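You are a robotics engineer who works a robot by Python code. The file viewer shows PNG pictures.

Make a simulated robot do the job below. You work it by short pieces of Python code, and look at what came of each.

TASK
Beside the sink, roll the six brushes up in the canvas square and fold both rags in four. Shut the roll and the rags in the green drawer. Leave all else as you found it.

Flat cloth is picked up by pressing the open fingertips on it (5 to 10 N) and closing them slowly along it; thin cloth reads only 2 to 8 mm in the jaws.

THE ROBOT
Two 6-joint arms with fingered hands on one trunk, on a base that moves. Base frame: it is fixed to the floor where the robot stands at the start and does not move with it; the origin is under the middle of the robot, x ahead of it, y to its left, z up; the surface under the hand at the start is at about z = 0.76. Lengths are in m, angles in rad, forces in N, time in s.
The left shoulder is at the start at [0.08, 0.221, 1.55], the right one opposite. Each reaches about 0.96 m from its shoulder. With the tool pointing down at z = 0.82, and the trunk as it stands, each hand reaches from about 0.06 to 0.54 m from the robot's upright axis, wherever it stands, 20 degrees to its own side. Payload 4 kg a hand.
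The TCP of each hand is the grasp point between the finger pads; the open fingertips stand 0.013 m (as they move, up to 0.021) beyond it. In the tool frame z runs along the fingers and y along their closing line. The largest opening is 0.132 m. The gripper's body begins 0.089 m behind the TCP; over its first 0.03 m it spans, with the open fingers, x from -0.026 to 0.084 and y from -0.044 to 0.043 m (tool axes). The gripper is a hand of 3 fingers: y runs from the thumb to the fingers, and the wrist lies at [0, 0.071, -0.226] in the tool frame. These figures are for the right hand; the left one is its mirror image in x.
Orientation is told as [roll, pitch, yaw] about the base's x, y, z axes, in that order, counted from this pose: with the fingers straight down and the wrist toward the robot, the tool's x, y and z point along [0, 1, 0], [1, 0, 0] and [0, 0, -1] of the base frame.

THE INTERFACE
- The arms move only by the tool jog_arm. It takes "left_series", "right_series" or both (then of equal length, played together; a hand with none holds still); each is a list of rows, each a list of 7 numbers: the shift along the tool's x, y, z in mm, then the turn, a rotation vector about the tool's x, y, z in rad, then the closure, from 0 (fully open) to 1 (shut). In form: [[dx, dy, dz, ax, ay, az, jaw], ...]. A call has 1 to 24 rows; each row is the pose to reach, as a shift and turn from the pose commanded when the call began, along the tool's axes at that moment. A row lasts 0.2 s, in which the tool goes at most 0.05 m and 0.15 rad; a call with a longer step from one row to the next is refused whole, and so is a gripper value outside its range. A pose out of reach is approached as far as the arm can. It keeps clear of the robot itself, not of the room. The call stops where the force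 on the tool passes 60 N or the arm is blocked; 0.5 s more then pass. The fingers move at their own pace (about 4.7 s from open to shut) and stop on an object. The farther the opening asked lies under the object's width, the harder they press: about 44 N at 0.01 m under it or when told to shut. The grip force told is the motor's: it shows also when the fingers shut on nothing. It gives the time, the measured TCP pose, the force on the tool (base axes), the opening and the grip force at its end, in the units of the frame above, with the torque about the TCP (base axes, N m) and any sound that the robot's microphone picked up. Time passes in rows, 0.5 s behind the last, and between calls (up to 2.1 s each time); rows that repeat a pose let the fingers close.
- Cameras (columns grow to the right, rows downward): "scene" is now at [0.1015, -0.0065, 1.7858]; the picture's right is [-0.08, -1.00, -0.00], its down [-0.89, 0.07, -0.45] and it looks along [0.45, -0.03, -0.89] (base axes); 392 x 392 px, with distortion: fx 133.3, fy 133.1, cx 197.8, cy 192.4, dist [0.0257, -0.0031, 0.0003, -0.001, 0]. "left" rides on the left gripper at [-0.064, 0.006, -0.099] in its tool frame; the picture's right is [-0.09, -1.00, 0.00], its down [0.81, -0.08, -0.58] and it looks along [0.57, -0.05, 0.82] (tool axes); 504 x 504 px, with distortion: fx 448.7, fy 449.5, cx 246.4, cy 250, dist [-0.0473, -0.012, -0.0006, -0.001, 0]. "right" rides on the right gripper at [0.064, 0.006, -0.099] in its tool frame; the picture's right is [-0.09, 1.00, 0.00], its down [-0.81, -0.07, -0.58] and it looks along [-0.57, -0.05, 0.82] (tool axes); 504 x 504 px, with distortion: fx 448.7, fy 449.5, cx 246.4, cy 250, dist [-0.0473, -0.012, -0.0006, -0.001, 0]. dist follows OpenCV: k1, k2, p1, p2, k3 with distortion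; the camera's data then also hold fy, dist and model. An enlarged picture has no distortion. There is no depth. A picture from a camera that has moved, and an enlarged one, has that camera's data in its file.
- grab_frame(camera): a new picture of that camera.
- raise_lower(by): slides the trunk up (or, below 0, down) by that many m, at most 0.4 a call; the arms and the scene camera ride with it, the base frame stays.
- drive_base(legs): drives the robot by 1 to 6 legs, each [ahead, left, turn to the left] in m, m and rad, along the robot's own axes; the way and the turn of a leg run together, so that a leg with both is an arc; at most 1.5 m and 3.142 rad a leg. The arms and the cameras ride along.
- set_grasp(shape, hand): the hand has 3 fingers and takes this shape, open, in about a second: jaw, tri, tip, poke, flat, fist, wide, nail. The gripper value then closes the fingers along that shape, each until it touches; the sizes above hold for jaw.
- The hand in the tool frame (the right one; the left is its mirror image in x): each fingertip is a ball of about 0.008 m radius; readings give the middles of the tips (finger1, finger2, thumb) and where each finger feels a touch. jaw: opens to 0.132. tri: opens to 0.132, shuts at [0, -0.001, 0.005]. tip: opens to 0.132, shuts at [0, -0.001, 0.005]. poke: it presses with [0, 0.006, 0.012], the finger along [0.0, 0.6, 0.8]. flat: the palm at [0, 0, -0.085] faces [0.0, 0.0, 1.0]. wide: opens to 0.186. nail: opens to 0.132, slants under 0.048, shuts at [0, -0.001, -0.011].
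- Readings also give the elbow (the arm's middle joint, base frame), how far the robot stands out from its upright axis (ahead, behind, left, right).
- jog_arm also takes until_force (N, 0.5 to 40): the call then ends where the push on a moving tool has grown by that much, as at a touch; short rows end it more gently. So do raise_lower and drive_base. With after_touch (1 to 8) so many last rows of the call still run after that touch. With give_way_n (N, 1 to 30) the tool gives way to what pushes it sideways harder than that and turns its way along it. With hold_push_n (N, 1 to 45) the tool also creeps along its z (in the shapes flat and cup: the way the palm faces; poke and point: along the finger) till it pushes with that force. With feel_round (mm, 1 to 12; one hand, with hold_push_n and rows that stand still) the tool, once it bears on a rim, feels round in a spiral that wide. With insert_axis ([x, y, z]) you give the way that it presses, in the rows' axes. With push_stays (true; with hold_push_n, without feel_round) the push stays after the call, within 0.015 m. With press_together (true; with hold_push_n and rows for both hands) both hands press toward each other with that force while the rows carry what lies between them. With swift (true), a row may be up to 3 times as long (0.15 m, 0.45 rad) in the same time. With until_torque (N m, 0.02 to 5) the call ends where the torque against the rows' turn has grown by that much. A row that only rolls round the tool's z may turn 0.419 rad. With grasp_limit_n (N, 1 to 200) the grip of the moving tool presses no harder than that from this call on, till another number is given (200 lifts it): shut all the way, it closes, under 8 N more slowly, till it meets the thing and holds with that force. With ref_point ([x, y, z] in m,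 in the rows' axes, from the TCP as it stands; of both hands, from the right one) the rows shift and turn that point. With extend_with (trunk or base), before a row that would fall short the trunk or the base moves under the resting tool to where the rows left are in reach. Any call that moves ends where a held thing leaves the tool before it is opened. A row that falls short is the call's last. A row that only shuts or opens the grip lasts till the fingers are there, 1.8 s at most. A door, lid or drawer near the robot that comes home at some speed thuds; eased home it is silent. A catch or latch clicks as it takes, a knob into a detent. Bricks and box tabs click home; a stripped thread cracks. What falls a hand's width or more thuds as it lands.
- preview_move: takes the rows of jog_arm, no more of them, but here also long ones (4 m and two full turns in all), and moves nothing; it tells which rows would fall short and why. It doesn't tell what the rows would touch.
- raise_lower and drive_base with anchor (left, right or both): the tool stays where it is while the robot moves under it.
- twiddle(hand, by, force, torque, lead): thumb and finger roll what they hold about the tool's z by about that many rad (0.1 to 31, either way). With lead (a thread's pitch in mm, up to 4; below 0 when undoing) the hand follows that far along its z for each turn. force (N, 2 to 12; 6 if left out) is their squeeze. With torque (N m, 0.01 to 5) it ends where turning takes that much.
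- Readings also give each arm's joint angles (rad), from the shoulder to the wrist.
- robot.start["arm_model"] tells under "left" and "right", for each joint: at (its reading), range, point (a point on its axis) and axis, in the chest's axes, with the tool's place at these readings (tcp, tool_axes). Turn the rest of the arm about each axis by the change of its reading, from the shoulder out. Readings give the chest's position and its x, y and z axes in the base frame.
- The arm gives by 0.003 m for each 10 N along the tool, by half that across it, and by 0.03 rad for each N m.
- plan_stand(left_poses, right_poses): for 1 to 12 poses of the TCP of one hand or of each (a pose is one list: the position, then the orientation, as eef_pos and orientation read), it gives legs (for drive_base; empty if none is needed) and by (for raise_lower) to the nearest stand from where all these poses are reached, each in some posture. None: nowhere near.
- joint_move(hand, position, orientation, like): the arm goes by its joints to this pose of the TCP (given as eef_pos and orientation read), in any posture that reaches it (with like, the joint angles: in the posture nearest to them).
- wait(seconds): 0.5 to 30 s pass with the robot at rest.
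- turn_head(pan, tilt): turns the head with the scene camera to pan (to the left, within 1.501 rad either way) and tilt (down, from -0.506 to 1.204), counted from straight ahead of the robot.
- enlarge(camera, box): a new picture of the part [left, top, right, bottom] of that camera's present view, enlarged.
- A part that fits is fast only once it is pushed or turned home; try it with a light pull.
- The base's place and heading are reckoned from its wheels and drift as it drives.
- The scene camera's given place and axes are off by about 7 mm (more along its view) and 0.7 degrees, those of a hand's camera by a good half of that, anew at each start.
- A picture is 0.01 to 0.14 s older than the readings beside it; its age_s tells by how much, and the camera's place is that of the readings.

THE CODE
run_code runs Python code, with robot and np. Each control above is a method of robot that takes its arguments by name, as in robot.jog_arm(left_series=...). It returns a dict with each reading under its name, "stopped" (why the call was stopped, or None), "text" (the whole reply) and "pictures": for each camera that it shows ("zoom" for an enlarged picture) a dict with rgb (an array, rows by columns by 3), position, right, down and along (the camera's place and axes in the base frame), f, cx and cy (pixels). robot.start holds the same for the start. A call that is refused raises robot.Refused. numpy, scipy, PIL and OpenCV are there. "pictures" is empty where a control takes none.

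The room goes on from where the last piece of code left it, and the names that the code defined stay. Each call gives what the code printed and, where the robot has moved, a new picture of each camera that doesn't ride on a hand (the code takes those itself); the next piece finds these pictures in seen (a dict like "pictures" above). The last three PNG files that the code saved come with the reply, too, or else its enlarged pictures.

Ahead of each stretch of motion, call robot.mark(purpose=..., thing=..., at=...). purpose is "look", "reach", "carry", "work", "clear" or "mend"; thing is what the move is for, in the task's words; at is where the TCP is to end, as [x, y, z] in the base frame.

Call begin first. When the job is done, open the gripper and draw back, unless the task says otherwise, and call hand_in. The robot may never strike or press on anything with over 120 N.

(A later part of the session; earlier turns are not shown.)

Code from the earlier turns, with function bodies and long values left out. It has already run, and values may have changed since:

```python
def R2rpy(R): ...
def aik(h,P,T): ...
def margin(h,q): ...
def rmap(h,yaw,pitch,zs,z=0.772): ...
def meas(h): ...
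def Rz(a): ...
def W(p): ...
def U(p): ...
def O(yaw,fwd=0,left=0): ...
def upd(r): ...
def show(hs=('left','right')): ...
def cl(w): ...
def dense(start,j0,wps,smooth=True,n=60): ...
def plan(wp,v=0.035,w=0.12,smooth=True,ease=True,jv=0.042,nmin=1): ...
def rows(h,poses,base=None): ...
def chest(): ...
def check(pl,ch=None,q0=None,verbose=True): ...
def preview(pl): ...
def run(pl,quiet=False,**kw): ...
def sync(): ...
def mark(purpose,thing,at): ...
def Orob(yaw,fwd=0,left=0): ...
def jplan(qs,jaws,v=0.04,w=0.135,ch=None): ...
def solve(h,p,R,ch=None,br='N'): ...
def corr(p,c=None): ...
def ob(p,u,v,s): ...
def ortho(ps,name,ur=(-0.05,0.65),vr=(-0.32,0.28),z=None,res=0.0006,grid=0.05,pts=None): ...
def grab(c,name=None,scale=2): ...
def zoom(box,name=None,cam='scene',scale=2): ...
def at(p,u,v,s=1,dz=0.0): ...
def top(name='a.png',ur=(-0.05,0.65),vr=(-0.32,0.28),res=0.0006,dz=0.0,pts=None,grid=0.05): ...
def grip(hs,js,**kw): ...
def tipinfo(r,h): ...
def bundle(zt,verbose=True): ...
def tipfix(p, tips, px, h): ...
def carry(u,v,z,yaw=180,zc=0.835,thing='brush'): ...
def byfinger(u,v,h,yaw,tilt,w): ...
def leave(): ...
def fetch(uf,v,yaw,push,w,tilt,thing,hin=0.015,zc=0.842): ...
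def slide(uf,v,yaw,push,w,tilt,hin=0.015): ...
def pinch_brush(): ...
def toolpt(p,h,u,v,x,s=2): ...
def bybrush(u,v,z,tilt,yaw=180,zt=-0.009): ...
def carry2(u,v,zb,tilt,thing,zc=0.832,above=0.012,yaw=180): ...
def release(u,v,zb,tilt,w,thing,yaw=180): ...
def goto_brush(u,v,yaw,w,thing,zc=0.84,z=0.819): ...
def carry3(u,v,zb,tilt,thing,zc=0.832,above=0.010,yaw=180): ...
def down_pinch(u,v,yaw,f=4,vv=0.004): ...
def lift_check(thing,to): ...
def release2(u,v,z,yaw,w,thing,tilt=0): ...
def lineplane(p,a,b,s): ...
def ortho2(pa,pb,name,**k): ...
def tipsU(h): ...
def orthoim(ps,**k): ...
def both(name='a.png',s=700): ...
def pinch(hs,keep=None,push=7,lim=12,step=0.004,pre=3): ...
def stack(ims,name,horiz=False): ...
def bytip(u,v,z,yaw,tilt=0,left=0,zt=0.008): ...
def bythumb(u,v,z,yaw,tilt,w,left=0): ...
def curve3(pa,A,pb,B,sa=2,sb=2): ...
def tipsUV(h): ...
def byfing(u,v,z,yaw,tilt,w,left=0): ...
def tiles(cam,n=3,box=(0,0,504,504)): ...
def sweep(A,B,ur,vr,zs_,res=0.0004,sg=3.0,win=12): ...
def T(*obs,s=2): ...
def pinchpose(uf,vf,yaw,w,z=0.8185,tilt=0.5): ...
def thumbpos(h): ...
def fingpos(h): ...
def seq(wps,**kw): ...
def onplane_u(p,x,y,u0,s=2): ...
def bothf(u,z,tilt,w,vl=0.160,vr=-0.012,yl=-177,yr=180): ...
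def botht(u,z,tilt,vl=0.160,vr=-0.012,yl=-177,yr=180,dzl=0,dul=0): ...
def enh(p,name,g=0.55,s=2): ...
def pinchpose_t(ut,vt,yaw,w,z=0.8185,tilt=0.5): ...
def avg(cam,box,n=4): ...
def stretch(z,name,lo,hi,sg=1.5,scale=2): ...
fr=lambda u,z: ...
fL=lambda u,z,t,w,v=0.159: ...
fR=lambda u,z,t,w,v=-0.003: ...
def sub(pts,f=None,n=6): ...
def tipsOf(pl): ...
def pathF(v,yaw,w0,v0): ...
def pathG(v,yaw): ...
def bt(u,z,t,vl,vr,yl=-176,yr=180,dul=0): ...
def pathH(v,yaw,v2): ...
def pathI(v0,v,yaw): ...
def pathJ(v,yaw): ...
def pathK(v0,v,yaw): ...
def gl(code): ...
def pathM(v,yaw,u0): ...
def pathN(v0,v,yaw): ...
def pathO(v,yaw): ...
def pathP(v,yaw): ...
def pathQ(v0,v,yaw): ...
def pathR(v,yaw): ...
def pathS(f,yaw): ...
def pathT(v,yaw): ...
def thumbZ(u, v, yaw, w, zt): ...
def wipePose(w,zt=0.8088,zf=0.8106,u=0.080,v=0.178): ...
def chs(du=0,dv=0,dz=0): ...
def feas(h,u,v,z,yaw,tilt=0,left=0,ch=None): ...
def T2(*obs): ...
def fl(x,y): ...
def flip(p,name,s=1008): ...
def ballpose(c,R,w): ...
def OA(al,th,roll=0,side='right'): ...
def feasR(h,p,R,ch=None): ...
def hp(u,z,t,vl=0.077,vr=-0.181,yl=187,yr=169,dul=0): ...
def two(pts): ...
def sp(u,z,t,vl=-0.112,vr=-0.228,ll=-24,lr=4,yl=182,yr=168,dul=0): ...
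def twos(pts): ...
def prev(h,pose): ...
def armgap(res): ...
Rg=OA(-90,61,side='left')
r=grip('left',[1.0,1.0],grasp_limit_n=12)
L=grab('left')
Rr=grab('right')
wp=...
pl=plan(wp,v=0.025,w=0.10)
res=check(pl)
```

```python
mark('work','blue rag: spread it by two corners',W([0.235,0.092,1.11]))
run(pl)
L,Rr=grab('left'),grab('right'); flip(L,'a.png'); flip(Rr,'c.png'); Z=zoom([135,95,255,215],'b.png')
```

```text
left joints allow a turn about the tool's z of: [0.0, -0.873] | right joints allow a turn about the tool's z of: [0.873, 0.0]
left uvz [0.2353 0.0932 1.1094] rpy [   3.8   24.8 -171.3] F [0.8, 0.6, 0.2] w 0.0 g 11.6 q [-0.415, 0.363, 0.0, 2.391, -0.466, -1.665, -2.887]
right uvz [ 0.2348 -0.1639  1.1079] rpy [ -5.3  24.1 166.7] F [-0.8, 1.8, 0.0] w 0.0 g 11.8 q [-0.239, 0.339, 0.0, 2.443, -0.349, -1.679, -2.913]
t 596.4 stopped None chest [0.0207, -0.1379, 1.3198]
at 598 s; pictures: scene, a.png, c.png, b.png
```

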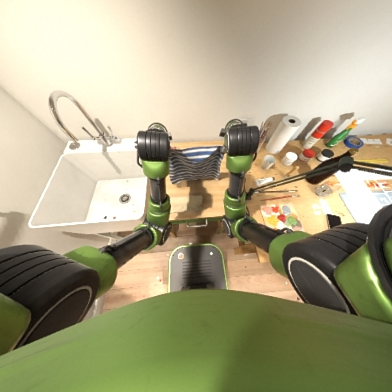

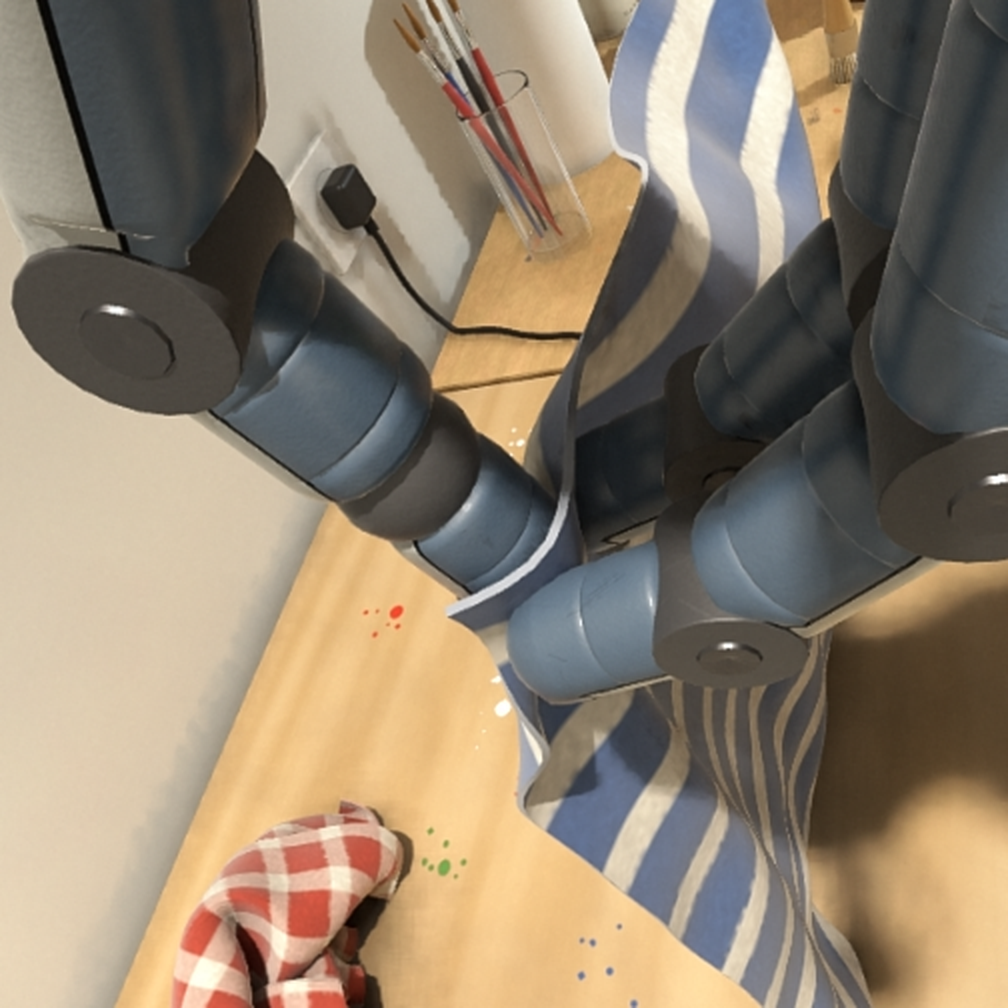

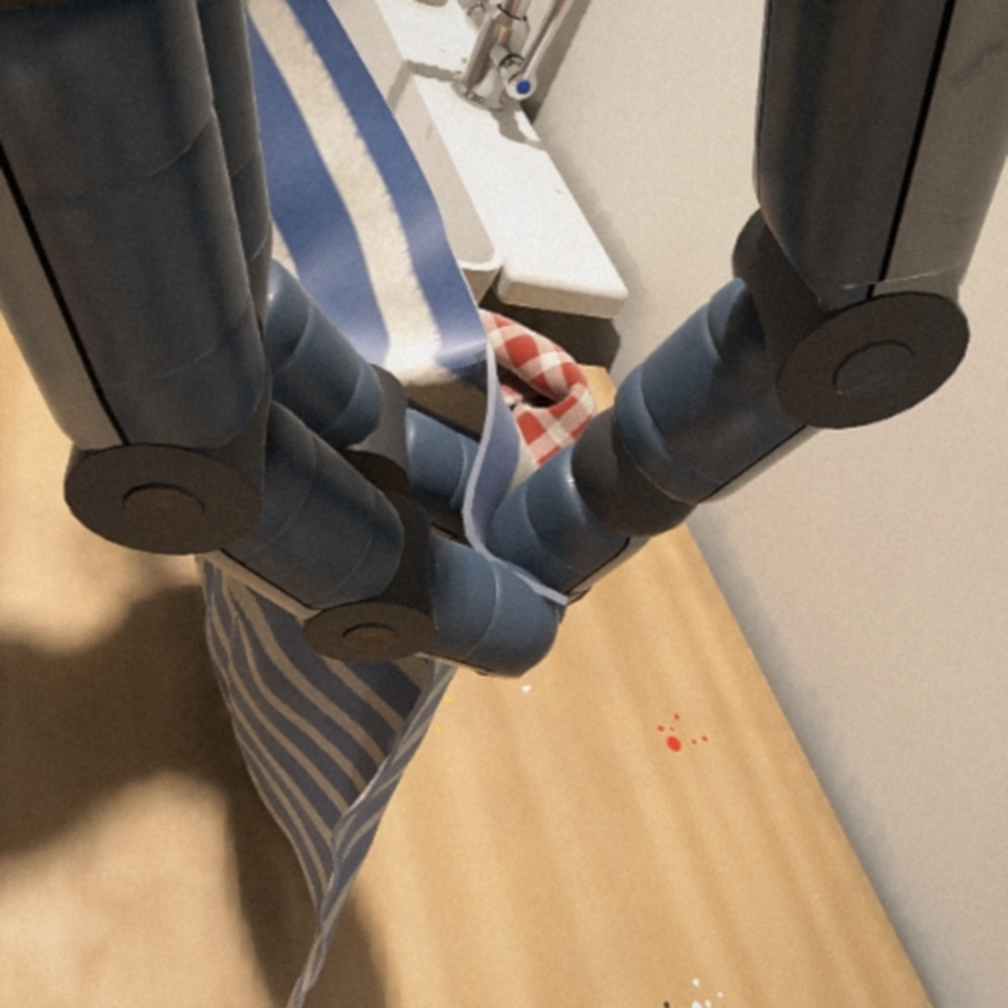

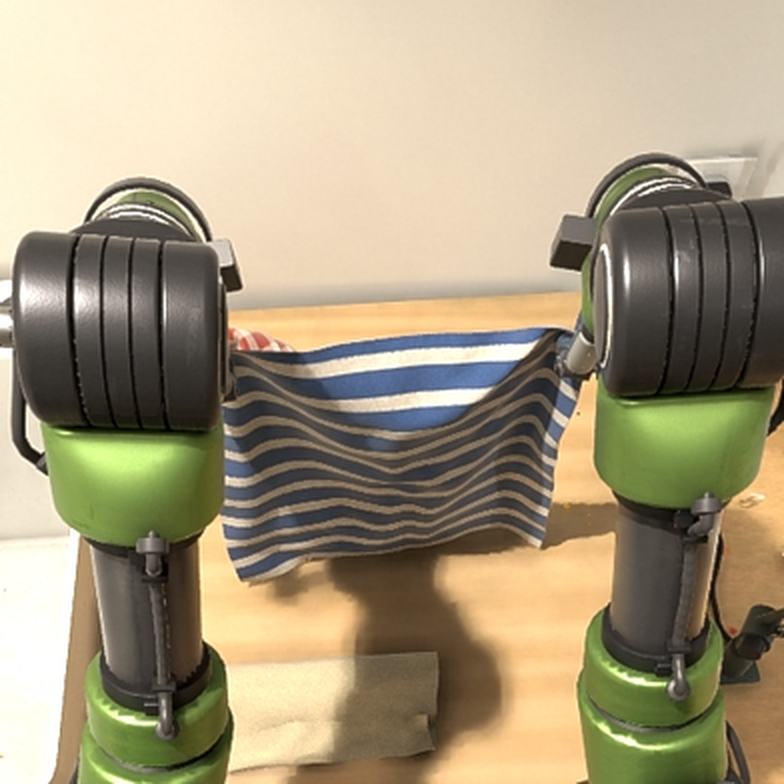

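```python
for dz in (0.005,0.015,0.03): print(dz,at(Z,243,582,2,dz),at(Z,543,548,2,dz),at(Z,400,545,2,dz))
```

```text
0.005 [0.24102671 0.12009461 0.805     ] [ 0.25699551 -0.17779962  0.805     ] [ 0.27157349 -0.03583922  0.805     ]
0.015 [0.23510046 0.11842631 0.815     ] [ 0.25085415 -0.17545512  0.815     ] [ 0.26523576 -0.035407    0.815     ]
0.03 [0.22621108 0.11592387 0.83      ] [ 0.24164211 -0.17193838  0.83      ] [ 0.25572916 -0.03475868  0.83      ]
at 598 s; pictures: none, as the robot has not moved
```

```python
kw=dict(vl=0.101,vr=-0.173,yl=188,yr=168)
wp=two([dict(u=0.268,z=1.086,t=24,**kw),dict(u=0.315,z=1.04,t=20,**kw),dict(u=0.36,z=0.99,t=14,**kw),dict(u=0.385,z=0.955,t=10,**kw)])
pl=plan(wp,v=0.02,w=0.10); res=check(pl); print(armgap(res))
print(preview(pl)['text'][:60])
mark('work','blue rag: lay it down and fold it in half',W([0.385,0.101,0.955]))
run(pl)
L,Rr=both('a.png'); Z=zoom([145,105,245,205],'b.png')
```

```text
left 12 rows; maxerr 0.0002 bad [] maxdq 0.08 minmargin 0.12 qend [-0.24  0.51  0.    1.63 -0.29 -1.32 -2.79] elbow zmin 0.98
right 12 rows; maxerr 0.0002 bad [] maxdq 0.08 minmargin 0.09 qend [-0.13  0.49  0.    1.67 -0.23 -1.32 -2.84] elbow zmin 0.98
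min wrist dist 0.236
0.236
every row is in reach
left fingertips at the last pose, as now bent (base frame): [[0.69, 0.06, 0.947], [0.694, 0.036, 0.946], [0.701, 0.051, 0.95]]
right fingertips at the last pose, as now bent (base frame): [[0.727, -0.236, 0.947], [0.727, -0.212, 0.946], [0.735, -0.225, 0.949]]
every row is in reach
left fingertips at the last pose, as n
left joints allow a turn about the tool's z of: [0.175, -1.396] | right joints allow a turn about the tool's z of: [1.396, -0.175]
left uvz [0.3852 0.1018 0.9547] rpy [   1.4    9.9 -171.9] F [0.5, 0.8, 0.5] w 0.0 g 12.0 q [-0.243, 0.504, 0.0, 1.651, -0.284, -1.325, -2.798]
right uvz [ 0.3833 -0.1747  0.9535] rpy [ -2.1   9.7 167.6] F [-0.5, 1.1, -0.1] w 0.0 g 12.6 q [-0.127, 0.478, 0.0, 1.691, -0.237, -1.328, -2.836]
t 603.1 stopped None chest [0.0213, -0.138, 1.3198]
at 603 s; pictures: scene, a.png, b.png
```

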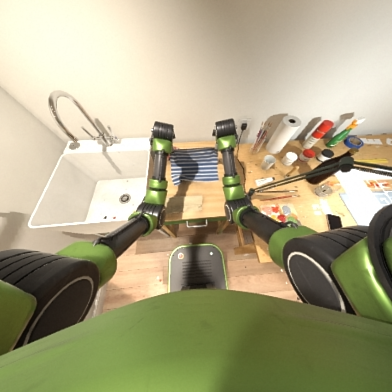

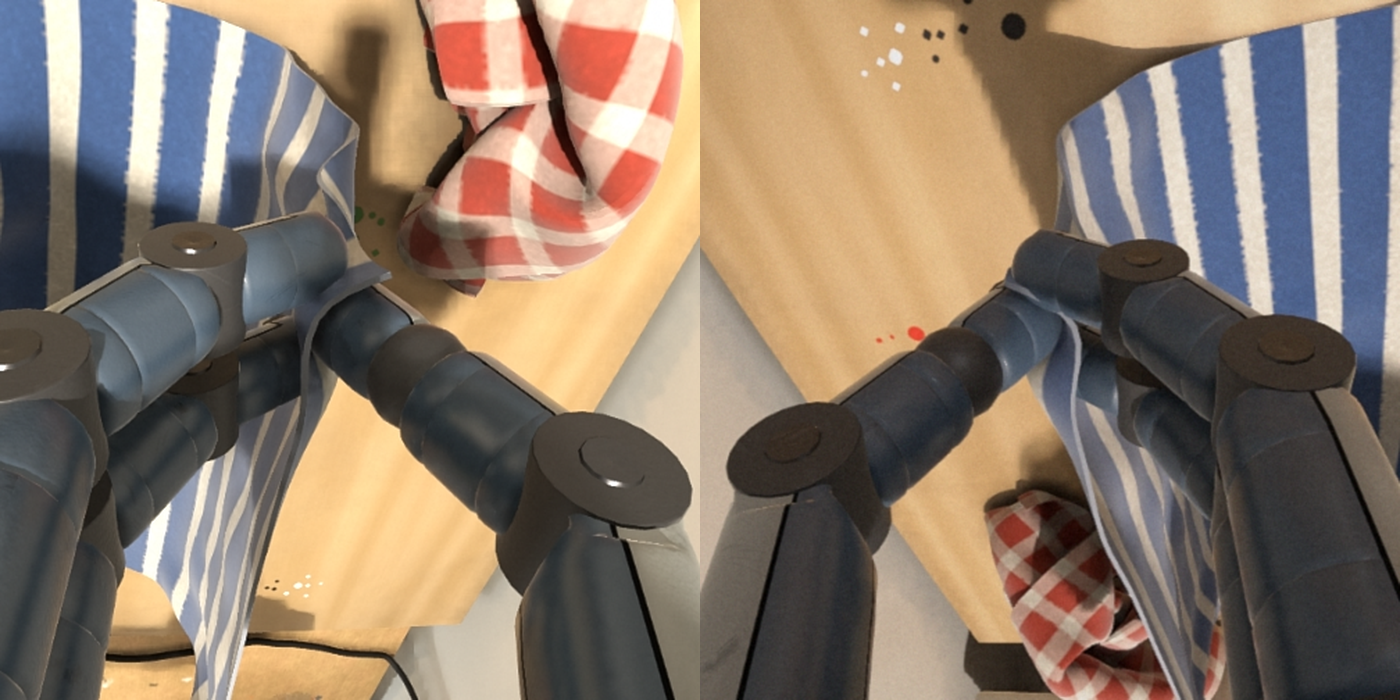

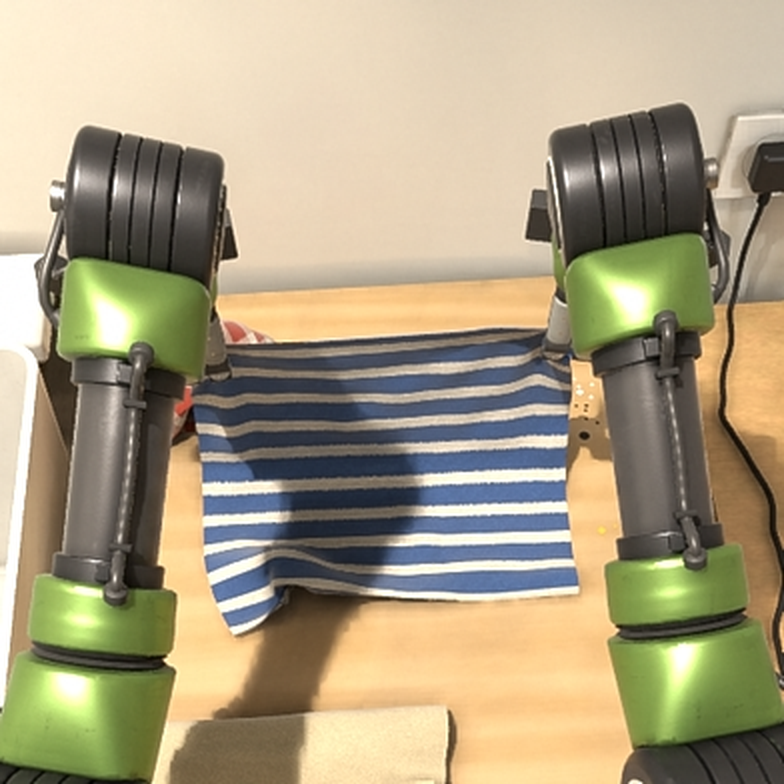

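```python
Z2=zoom([166,160,224,192],'b.png',scale=3)
for p in [(235,635),(290,590),(400,598),(578,594)]: print(p,np.round(at(Z,*p,2,0.002),3))
ortho([Z],'a.png',ur=(0.12,0.45),vr=(-0.26,0.2),res=0.0005)
```

```text
(235, 635) [0.228 0.103 0.802]
(290, 590) [0.268 0.058 0.802]
(400, 598) [ 0.253 -0.033  0.802]
(578, 594) [ 0.245 -0.18   0.802]
at 603 s; pictures: b.png, a.png
```

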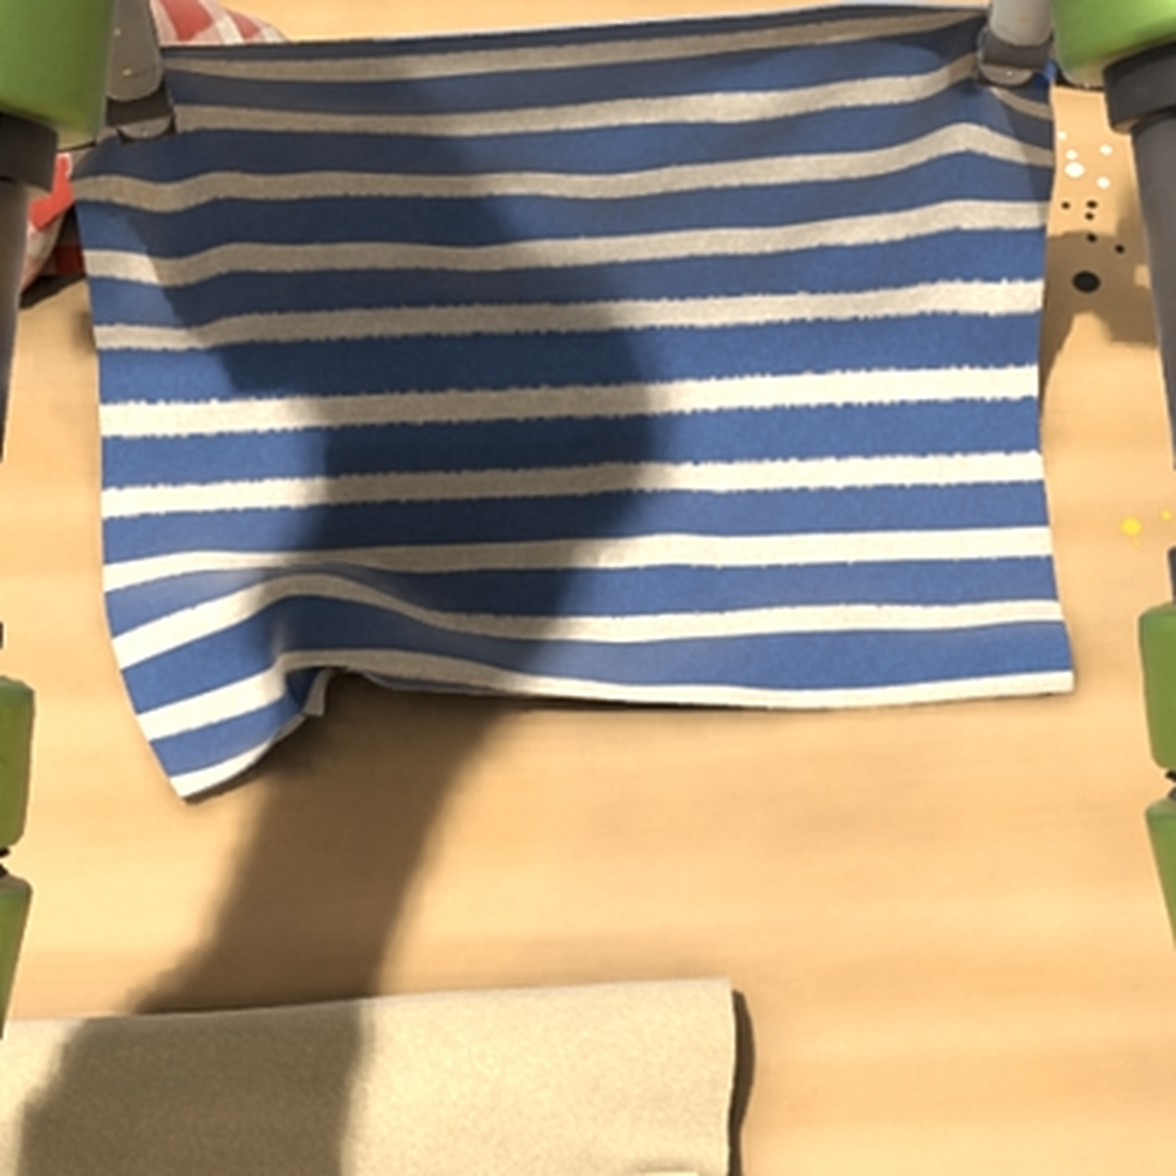

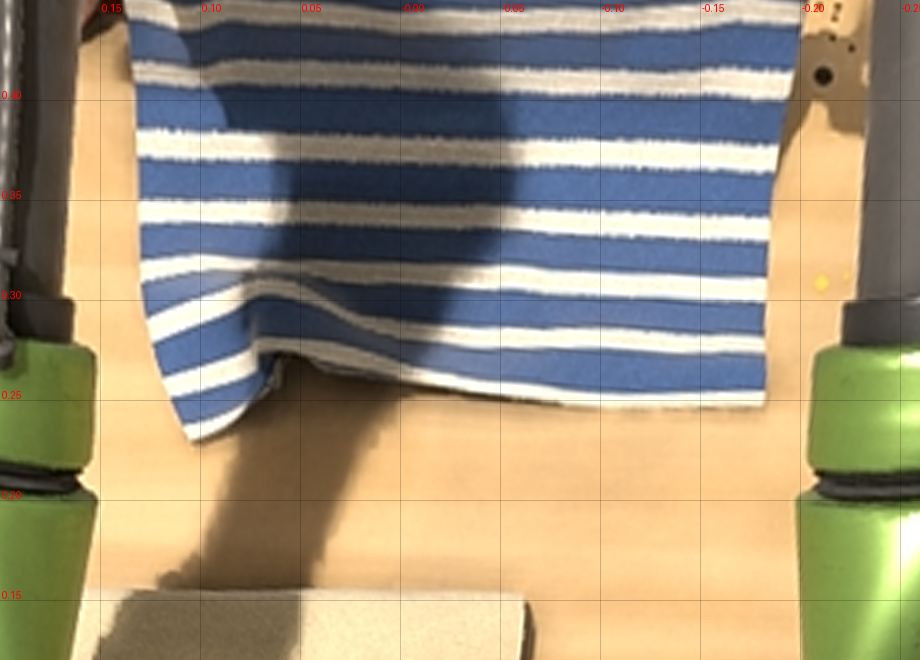

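```python
kw=dict(vl=0.084,vr=-0.192,yl=188,yr=168)
wp=two([dict(u=0.365,z=1.02,t=17,vl=0.094,vr=-0.181,yl=188,yr=168),dict(u=0.345,z=1.075,t=22,**kw),dict(u=0.35,z=1.093,t=23,**kw)])
pl=plan(wp,v=0.022,w=0.10); res=check(pl)
mark('mend','blue rag: unroll the tucked bottom edge',W([0.35,0.084,1.093]))
run(pl)
L,Rr=both('a.png'); Z=zoom([160,125,235,200],'b.png')
```

```text
left 8 rows; maxerr 0.0001 bad [] maxdq 0.07 minmargin 0.17 qend [-0.32  0.54  0.    1.99 -0.38 -1.47 -2.84] elbow zmin 1.01
right 8 rows; maxerr 0.0001 bad [] maxdq 0.07 minmargin 0.09 qend [-0.11  0.5   0.    2.06 -0.22 -1.48 -2.91] elbow zmin 1.00
min wrist dist 0.250
left joints allow a turn about the tool's z of: [0.175, -1.222] | right joints allow a turn about the tool's z of: [1.222, 0.0]
left uvz [0.3502 0.0845 1.0924] rpy [   3.4   22.7 -171.3] F [1.1, 0.4, 0.2] w 0.0 g 12.2 q [-0.323, 0.531, 0.0, 2.004, -0.379, -1.482, -2.838]
right uvz [ 0.3492 -0.1938  1.0908] rpy [ -4.8  22.  166.8] F [-1.2, 2.0, -0.5] w 0.0 g 12.0 q [-0.108, 0.497, 0.0, 2.068, -0.232, -1.492, -2.911]
t 605.3 stopped None chest [0.0216, -0.1382, 1.3197]
at 606 s; pictures: scene, a.png, b.png
```

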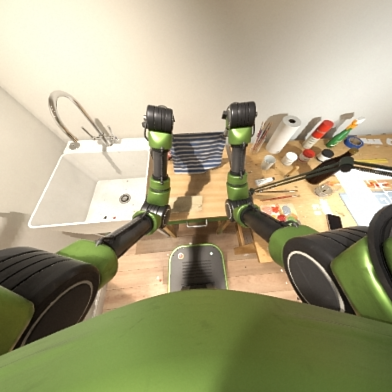

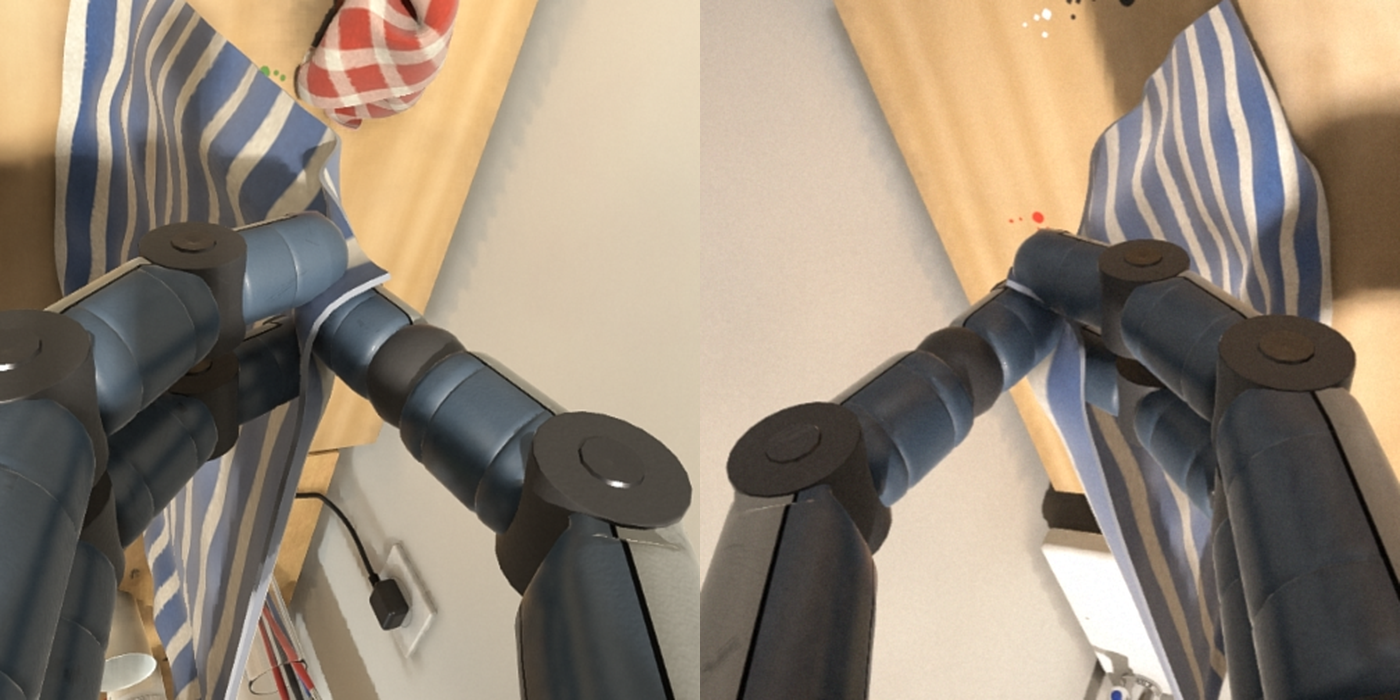

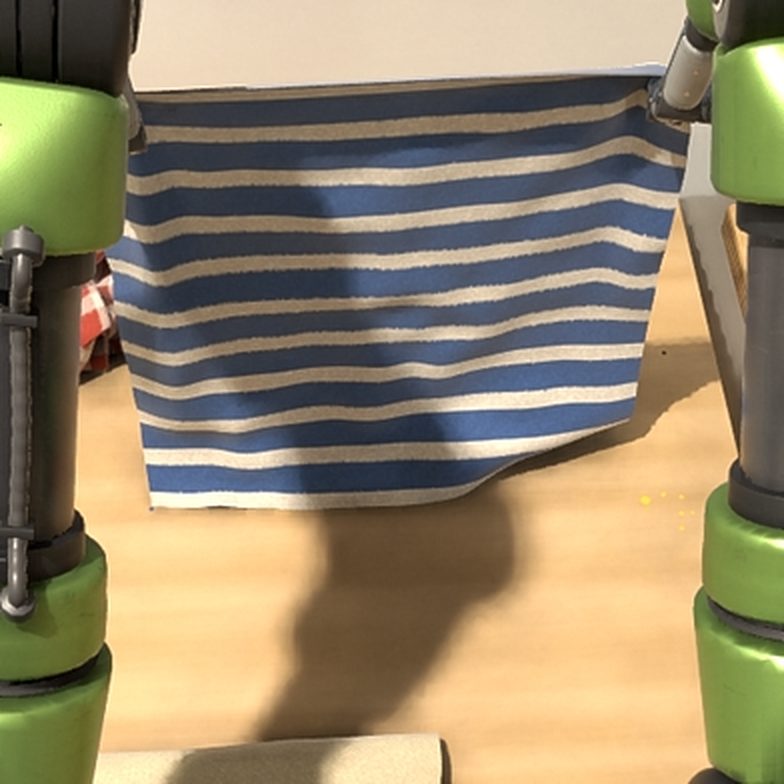

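```python
print(np.round(at(Z,630,421,2,0.002),3),np.round(at(Z,152,508,2,0.002),3),np.round(at(Z,465,497,2,0.002),3))
kw=dict(vl=0.092,vr=-0.184,yl=189,yr=167)
wp=two([dict(u=0.335,z=1.118,t=24,vl=0.086,vr=-0.190,yl=188,yr=167),dict(u=0.27,z=1.125,t=26,**kw),dict(u=0.20,z=1.116,t=28,**kw)])
pl=plan(wp,v=0.022,w=0.10); res=check(pl); print(preview(pl)['text'][:40])
```

```text
[ 0.37  -0.21   0.802] [0.325 0.106 0.802] [ 0.318 -0.095  0.802]
left 9 rows; maxerr 0.0001 bad [] maxdq 0.07 minmargin 0.07 qend [-0.48  0.3   0.    2.5  -0.55 -1.67 -2.87] elbow zmin 0.97
right 9 rows; maxerr 0.0057 bad [8] maxdq 0.07 minmargin 0.00 qend [-0.2   0.26  0.    2.57 -0.33 -1.68 -2.92] elbow zmin 0.97
min wrist dist 0.248
right hand would fall short: row 9 (row 9: joint 3 at its end (1 is at the shoulder); short by 0.007 m and 0.0 rad; the last pose is in reach with the trunk moved by 0.05 m; with extend_with the robot looks for a place from which the rows are in reach)
left fingertips at the last pose, as now bent (base frame): [[0.51, 0.028, 1.107], [0.515, 0.005, 1.106], [0.52, 0.019, 1.112]]
right fingertips at the last pose, as now bent (base frame): [[0.547, -0.269, 1.108], [0.547, -0.244, 1.107], [0.554, -0.258, 1.113]]
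right hand would fall short: row 9 (row
at 606 s; pictures: scene
```

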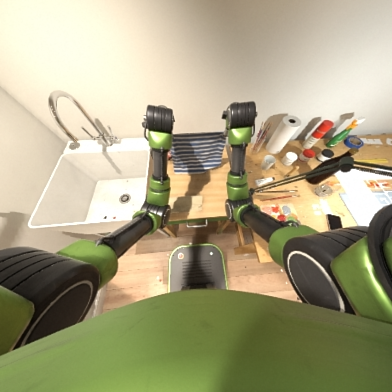

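```python
wp=two([dict(u=0.335,z=1.118,t=24,vl=0.086,vr=-0.190,yl=188,yr=167),dict(u=0.275,z=1.124,t=26,**kw),dict(u=0.215,z=1.114,t=26,**kw)])
pl=plan(wp,v=0.02,w=0.10); res=check(pl); tx=preview(pl)['text']; print(tx[:40])
if tx.startswith('every'):
    run(pl)
    L,Rr=both('a.png'); Z=zoom([155,125,240,210],'b.png')
```

```text
left 9 rows; maxerr 0.0001 bad [] maxdq 0.07 minmargin 0.12 qend [-0.45  0.34  0.    2.44 -0.52 -1.69 -2.88] elbow zmin 0.98
right 9 rows; maxerr 0.0001 bad [] maxdq 0.07 minmargin 0.05 qend [-0.19  0.31  0.    2.52 -0.31 -1.7  -2.93] elbow zmin 0.97
min wrist dist 0.249
every row is in reach
left fingertips at the last pose, as now bent (base frame): [[0.524, 0.03, 1.105], [0.529, 0.007, 1.105], [0.535, 0.021, 1.11]]
right fingertips at the last pose, as now bent (base frame): [[0.562, -0.267, 1.106], [0.562, -0.243, 1.105], [0.569, -0.256, 1.11]]
every row is in reach
left fingertips at
left joints allow a turn about the tool's z of: [0.175, -0.873] | right joints allow a turn about the tool's z of: [0.873, 0.0]
left uvz [0.2155 0.0931 1.1132] rpy [   4.3   25.7 -170.2] F [0.4, -0.5, 0.3] w 0.0 g 11.2 q [-0.447, 0.337, 0.0, 2.452, -0.51, -1.686, -2.882]
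right uvz [ 0.214  -0.1851  1.1125] rpy [ -6.1  25.  165.6] F [-1.0, 2.3, -0.4] w 0.0 g 12.2 q [-0.19, 0.304, 0.0, 2.525, -0.318, -1.705, -2.93]
t 608.3 stopped None chest [0.0204, -0.1382, 1.3198]
at 609 s; pictures: scene, a.png, b.png
```

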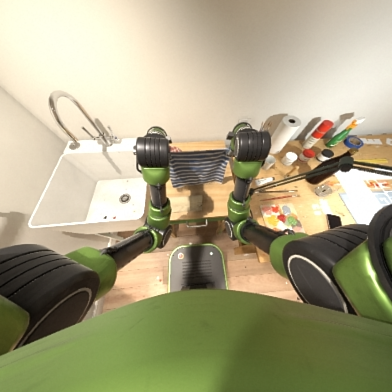

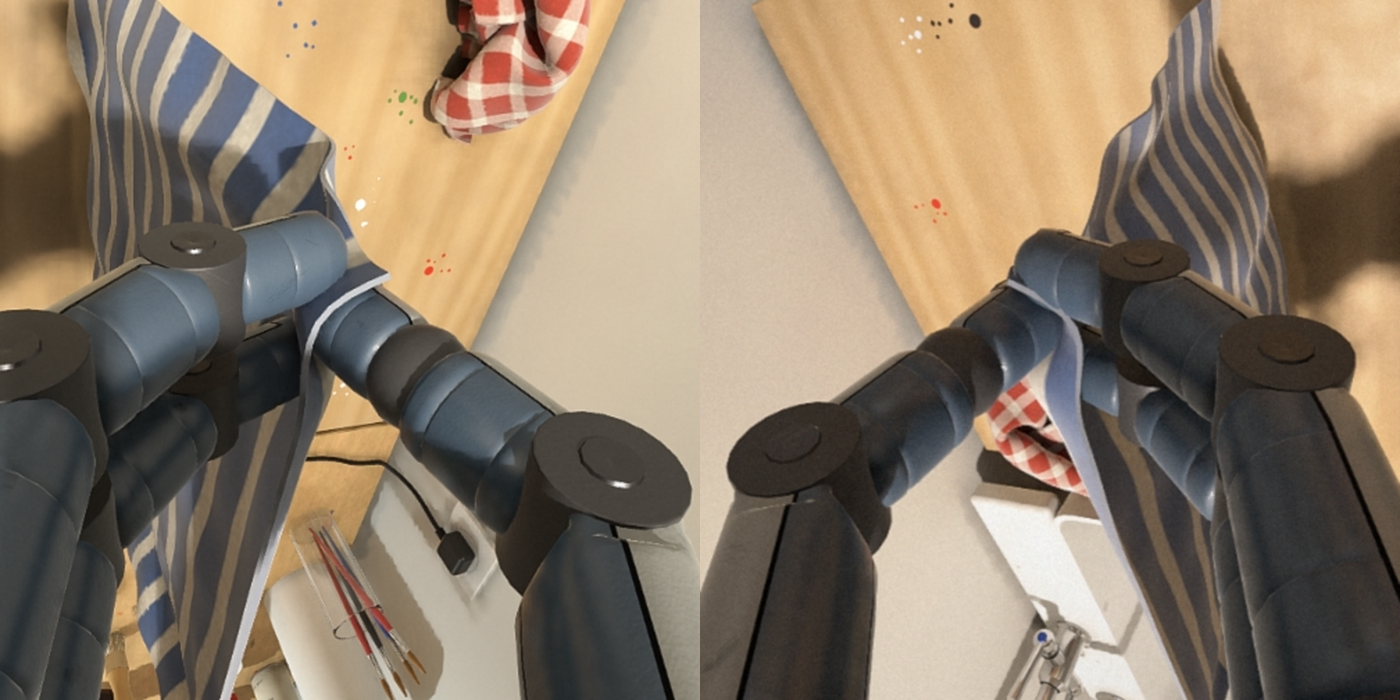

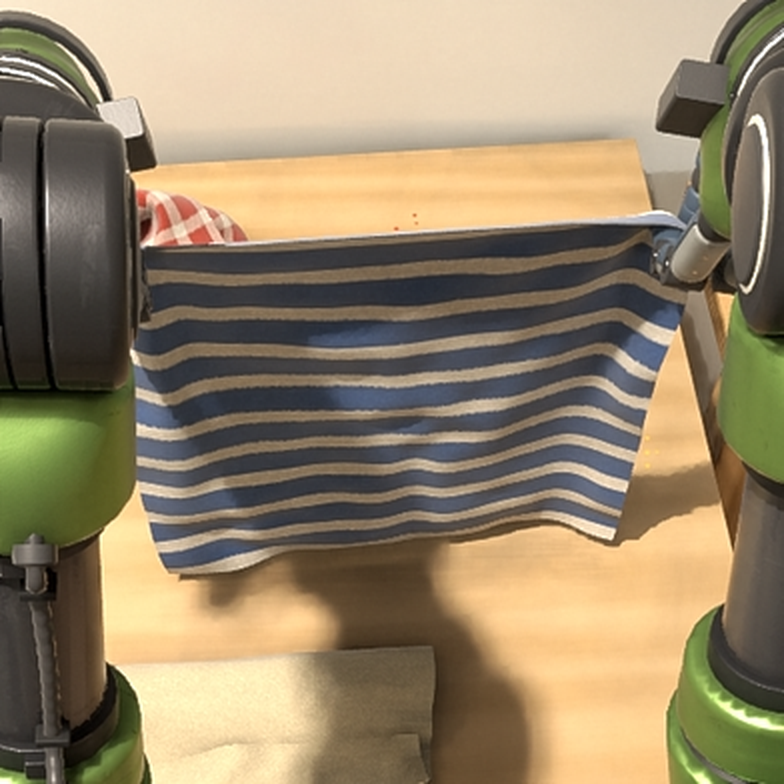

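```python
print([np.round(at(Z,*p,2,0.008),3) for p in [(170,572),(400,543),(545,522),(614,542)]])
wp=two([dict(u=0.235,z=1.103,t=25,**kw),dict(u=0.275,z=1.093,t=24,**kw),dict(u=0.315,z=1.079,t=22,**kw)])
pl=plan(wp,v=0.018,w=0.10); res=check(pl)
mark('work','blue rag: lay it down and fold it in half',W([0.39,0.092,0.96]))
run(pl)
Z=zoom([155,125,240,210],'b.png')
```

```text
[array([0.219, 0.112, 0.808]), array([ 0.23 , -0.046,  0.808]), array([ 0.239, -0.149,  0.808]), array([ 0.219, -0.194,  0.808])]
left 7 rows; maxerr 0.0001 bad [] maxdq 0.06 minmargin 0.13 qend [-0.33  0.45  0.    2.09 -0.4  -1.52 -2.83] elbow zmin 0.98
right 7 rows; maxerr 0.0001 bad [] maxdq 0.06 minmargin 0.08 qend [-0.14  0.42  0.    2.15 -0.26 -1.52 -2.89] elbow zmin 0.97
min wrist dist 0.249
left joints allow a turn about the tool's z of: [0.175, -1.047] | right joints allow a turn about the tool's z of: [1.047, 0.0]
left uvz [0.3156 0.0924 1.0784] rpy [   3.5   21.8 -170.5] F [0.5, 0.2, 0.4] w 0.0 g 11.9 q [-0.333, 0.449, 0.0, 2.108, -0.396, -1.522, -2.834]
right uvz [ 0.3144 -0.1854  1.0772] rpy [ -5.4  21.3 165.8] F [-1.5, 1.7, 0.0] w 0.0 g 12.1 q [-0.136, 0.417, 0.0, 2.168, -0.26, -1.529, -2.887]
t 611.4 stopped None chest [0.0209, -0.1382, 1.3198]
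at 612 s; pictures: scene, b.png
```

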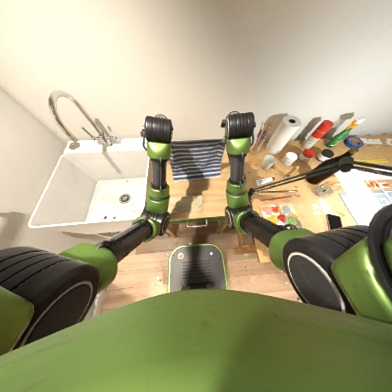

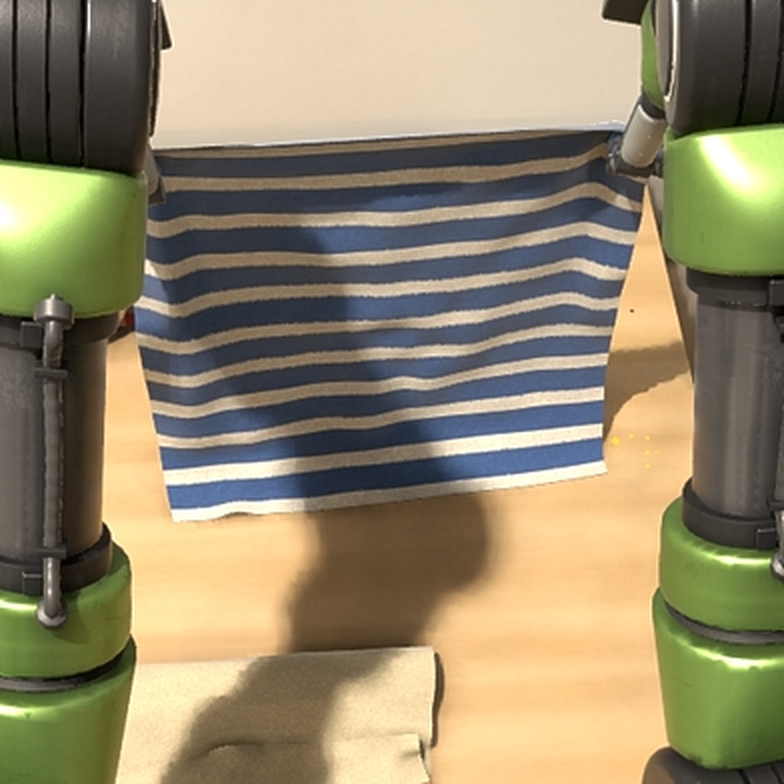

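```python
print([np.round(at(Z,*p,2,0.001),3) for p in [(172,522),(400,500),(606,473)]])
wp=two([dict(u=0.355,z=1.035,t=18,**kw),dict(u=0.388,z=0.985,t=13,**kw),dict(u=0.395,z=0.955,t=10,**kw)])
pl=plan(wp,v=0.022,w=0.10); res=check(pl)
run(pl)
Z=zoom([155,125,240,210],'b.png'); ortho([Z],'a.png',ur=(0.12,0.45),vr=(-0.26,0.2),res=0.0005)
```

```text
[array([0.264, 0.112, 0.801]), array([ 0.269, -0.05 ,  0.801]), array([ 0.281, -0.199,  0.801])]
left 8 rows; maxerr 0.0002 bad [] maxdq 0.08 minmargin 0.18 qend [-0.26  0.54  0.    1.58 -0.31 -1.3  -2.76] elbow zmin 1.00
right 8 rows; maxerr 0.0002 bad [] maxdq 0.08 minmargin 0.12 qend [-0.11  0.51  0.    1.63 -0.23 -1.3  -2.84] elbow zmin 0.99
min wrist dist 0.249
left joints allow a turn about the tool's z of: [0.175, -1.396] | right joints allow a turn about the tool's z of: [1.571, -0.175]
left uvz [0.3955 0.0927 0.9545] rpy [   1.5    9.9 -170.9] F [0.1, -0.1, 0.0] w 0.0 g 12.3 q [-0.258, 0.534, 0.0, 1.599, -0.311, -1.311, -2.765]
right uvz [ 0.3937 -0.1857  0.9532] rpy [ -2.3   9.5 166.7] F [-0.5, 1.4, -0.5] w 0.0 g 12.1 q [-0.105, 0.501, 0.0, 1.655, -0.229, -1.314, -2.838]
t 614.0 stopped None chest [0.0216, -0.138, 1.3198]
at 614 s; pictures: scene, b.png, a.png
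```

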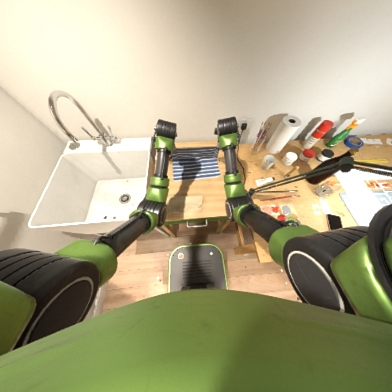

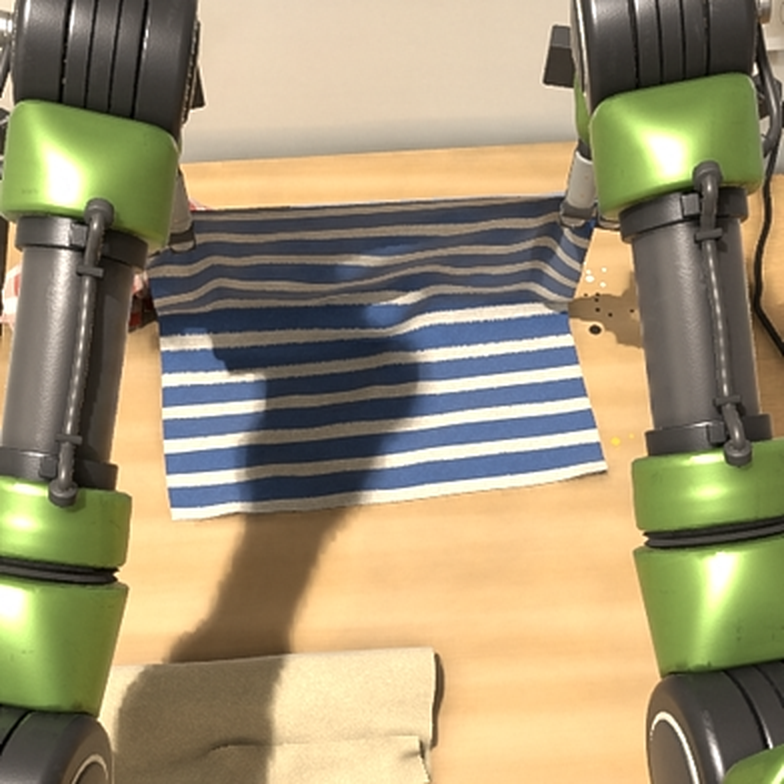

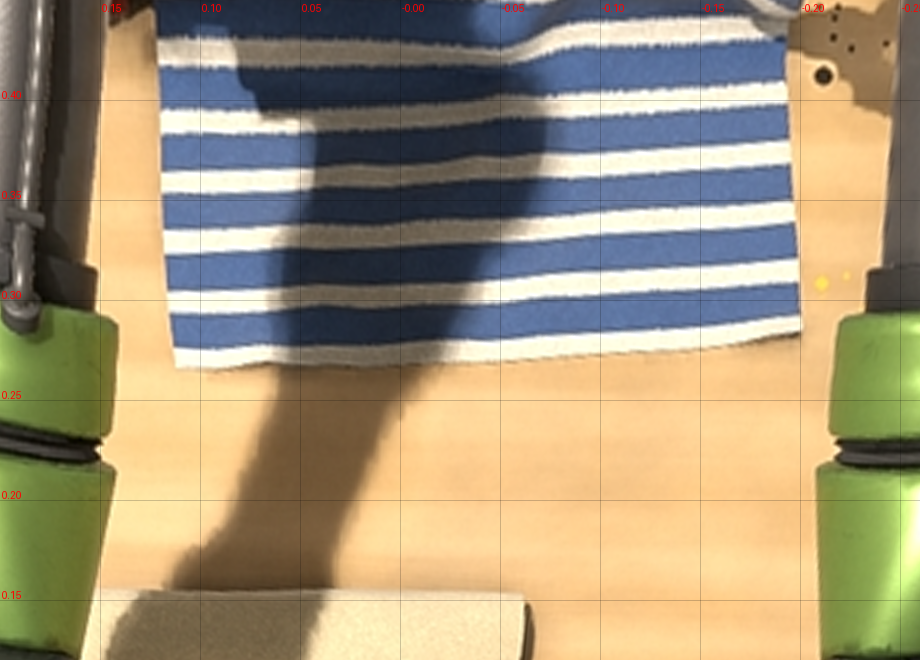

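```python
def d2(u,z,t,f): return dict(u=u+0.017*f,z=z,t=t,dul=-0.017*f,vl=0.092+0.003*f,vr=-0.184+0.003*f,yl=189,yr=168+2*f)
wp=two([d2(0.368,0.932,17,0.5),d2(0.321,0.885,26,0.9),d2(0.296,0.848,30,1),d2(0.289,0.826,30,1)])
pl=plan(wp,v=0.018,w=0.10); res=check(pl); print(preview(pl)['text'][:30])
run(pl)
L,Rr=grab('left'),grab('right'); flip(L,'a.png'); flip(Rr,'c.png');Z=zoom([155,125,240,210],'b.png')
```

```text
left 11 rows; maxerr 0.0002 bad [] maxdq 0.08 minmargin 0.25 qend [-0.37 -0.02  0.    1.82 -0.69 -0.75 -2.34] elbow zmin 0.94
right 11 rows; maxerr 0.0001 bad [] maxdq 0.08 minmargin 0.16 qend [-0.15 -0.03  0.    1.83 -0.42 -0.64 -2.62] elbow zmin 0.94
min wrist dist 0.250
every row is in reach
left fingertips at the last pose, as now bent (base frame): [[0.598, 0.042, 0.817], [0.603, 0.019, 0.817], [0.608, 0.033, 0.823]]
right fingertips at the last pose, as now bent (base frame): [[0.652, -0.253, 0.818], [0.651, -0.229, 0.817], [0.658, -0.242, 0.823]]
every row is in reach
left fin
left joints allow a turn about the tool's z of: [0.349, -2.094] | right joints allow a turn about the tool's z of: [2.269, -0.175]
left uvz [0.2893 0.0959 0.8251] rpy [   5.3   29.7 -169.5] F [1.2, -0.2, 0.4] w 0.0 g 12.2 q [-0.368, -0.024, 0.0, 1.827, -0.691, -0.749, -2.334]
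right uvz [ 0.3043 -0.1823  0.8242] rpy [ -5.6  29.1 168.4] F [-1.4, 2.9, 0.5] w 0.0 g 12.0 q [-0.148, -0.031, 0.0, 1.838, -0.421, -0.649, -2.613]
t 617.0 stopped None chest [0.0197, -0.1382, 1.3198]
at 617 s; pictures: scene, a.png, c.png, b.png
```

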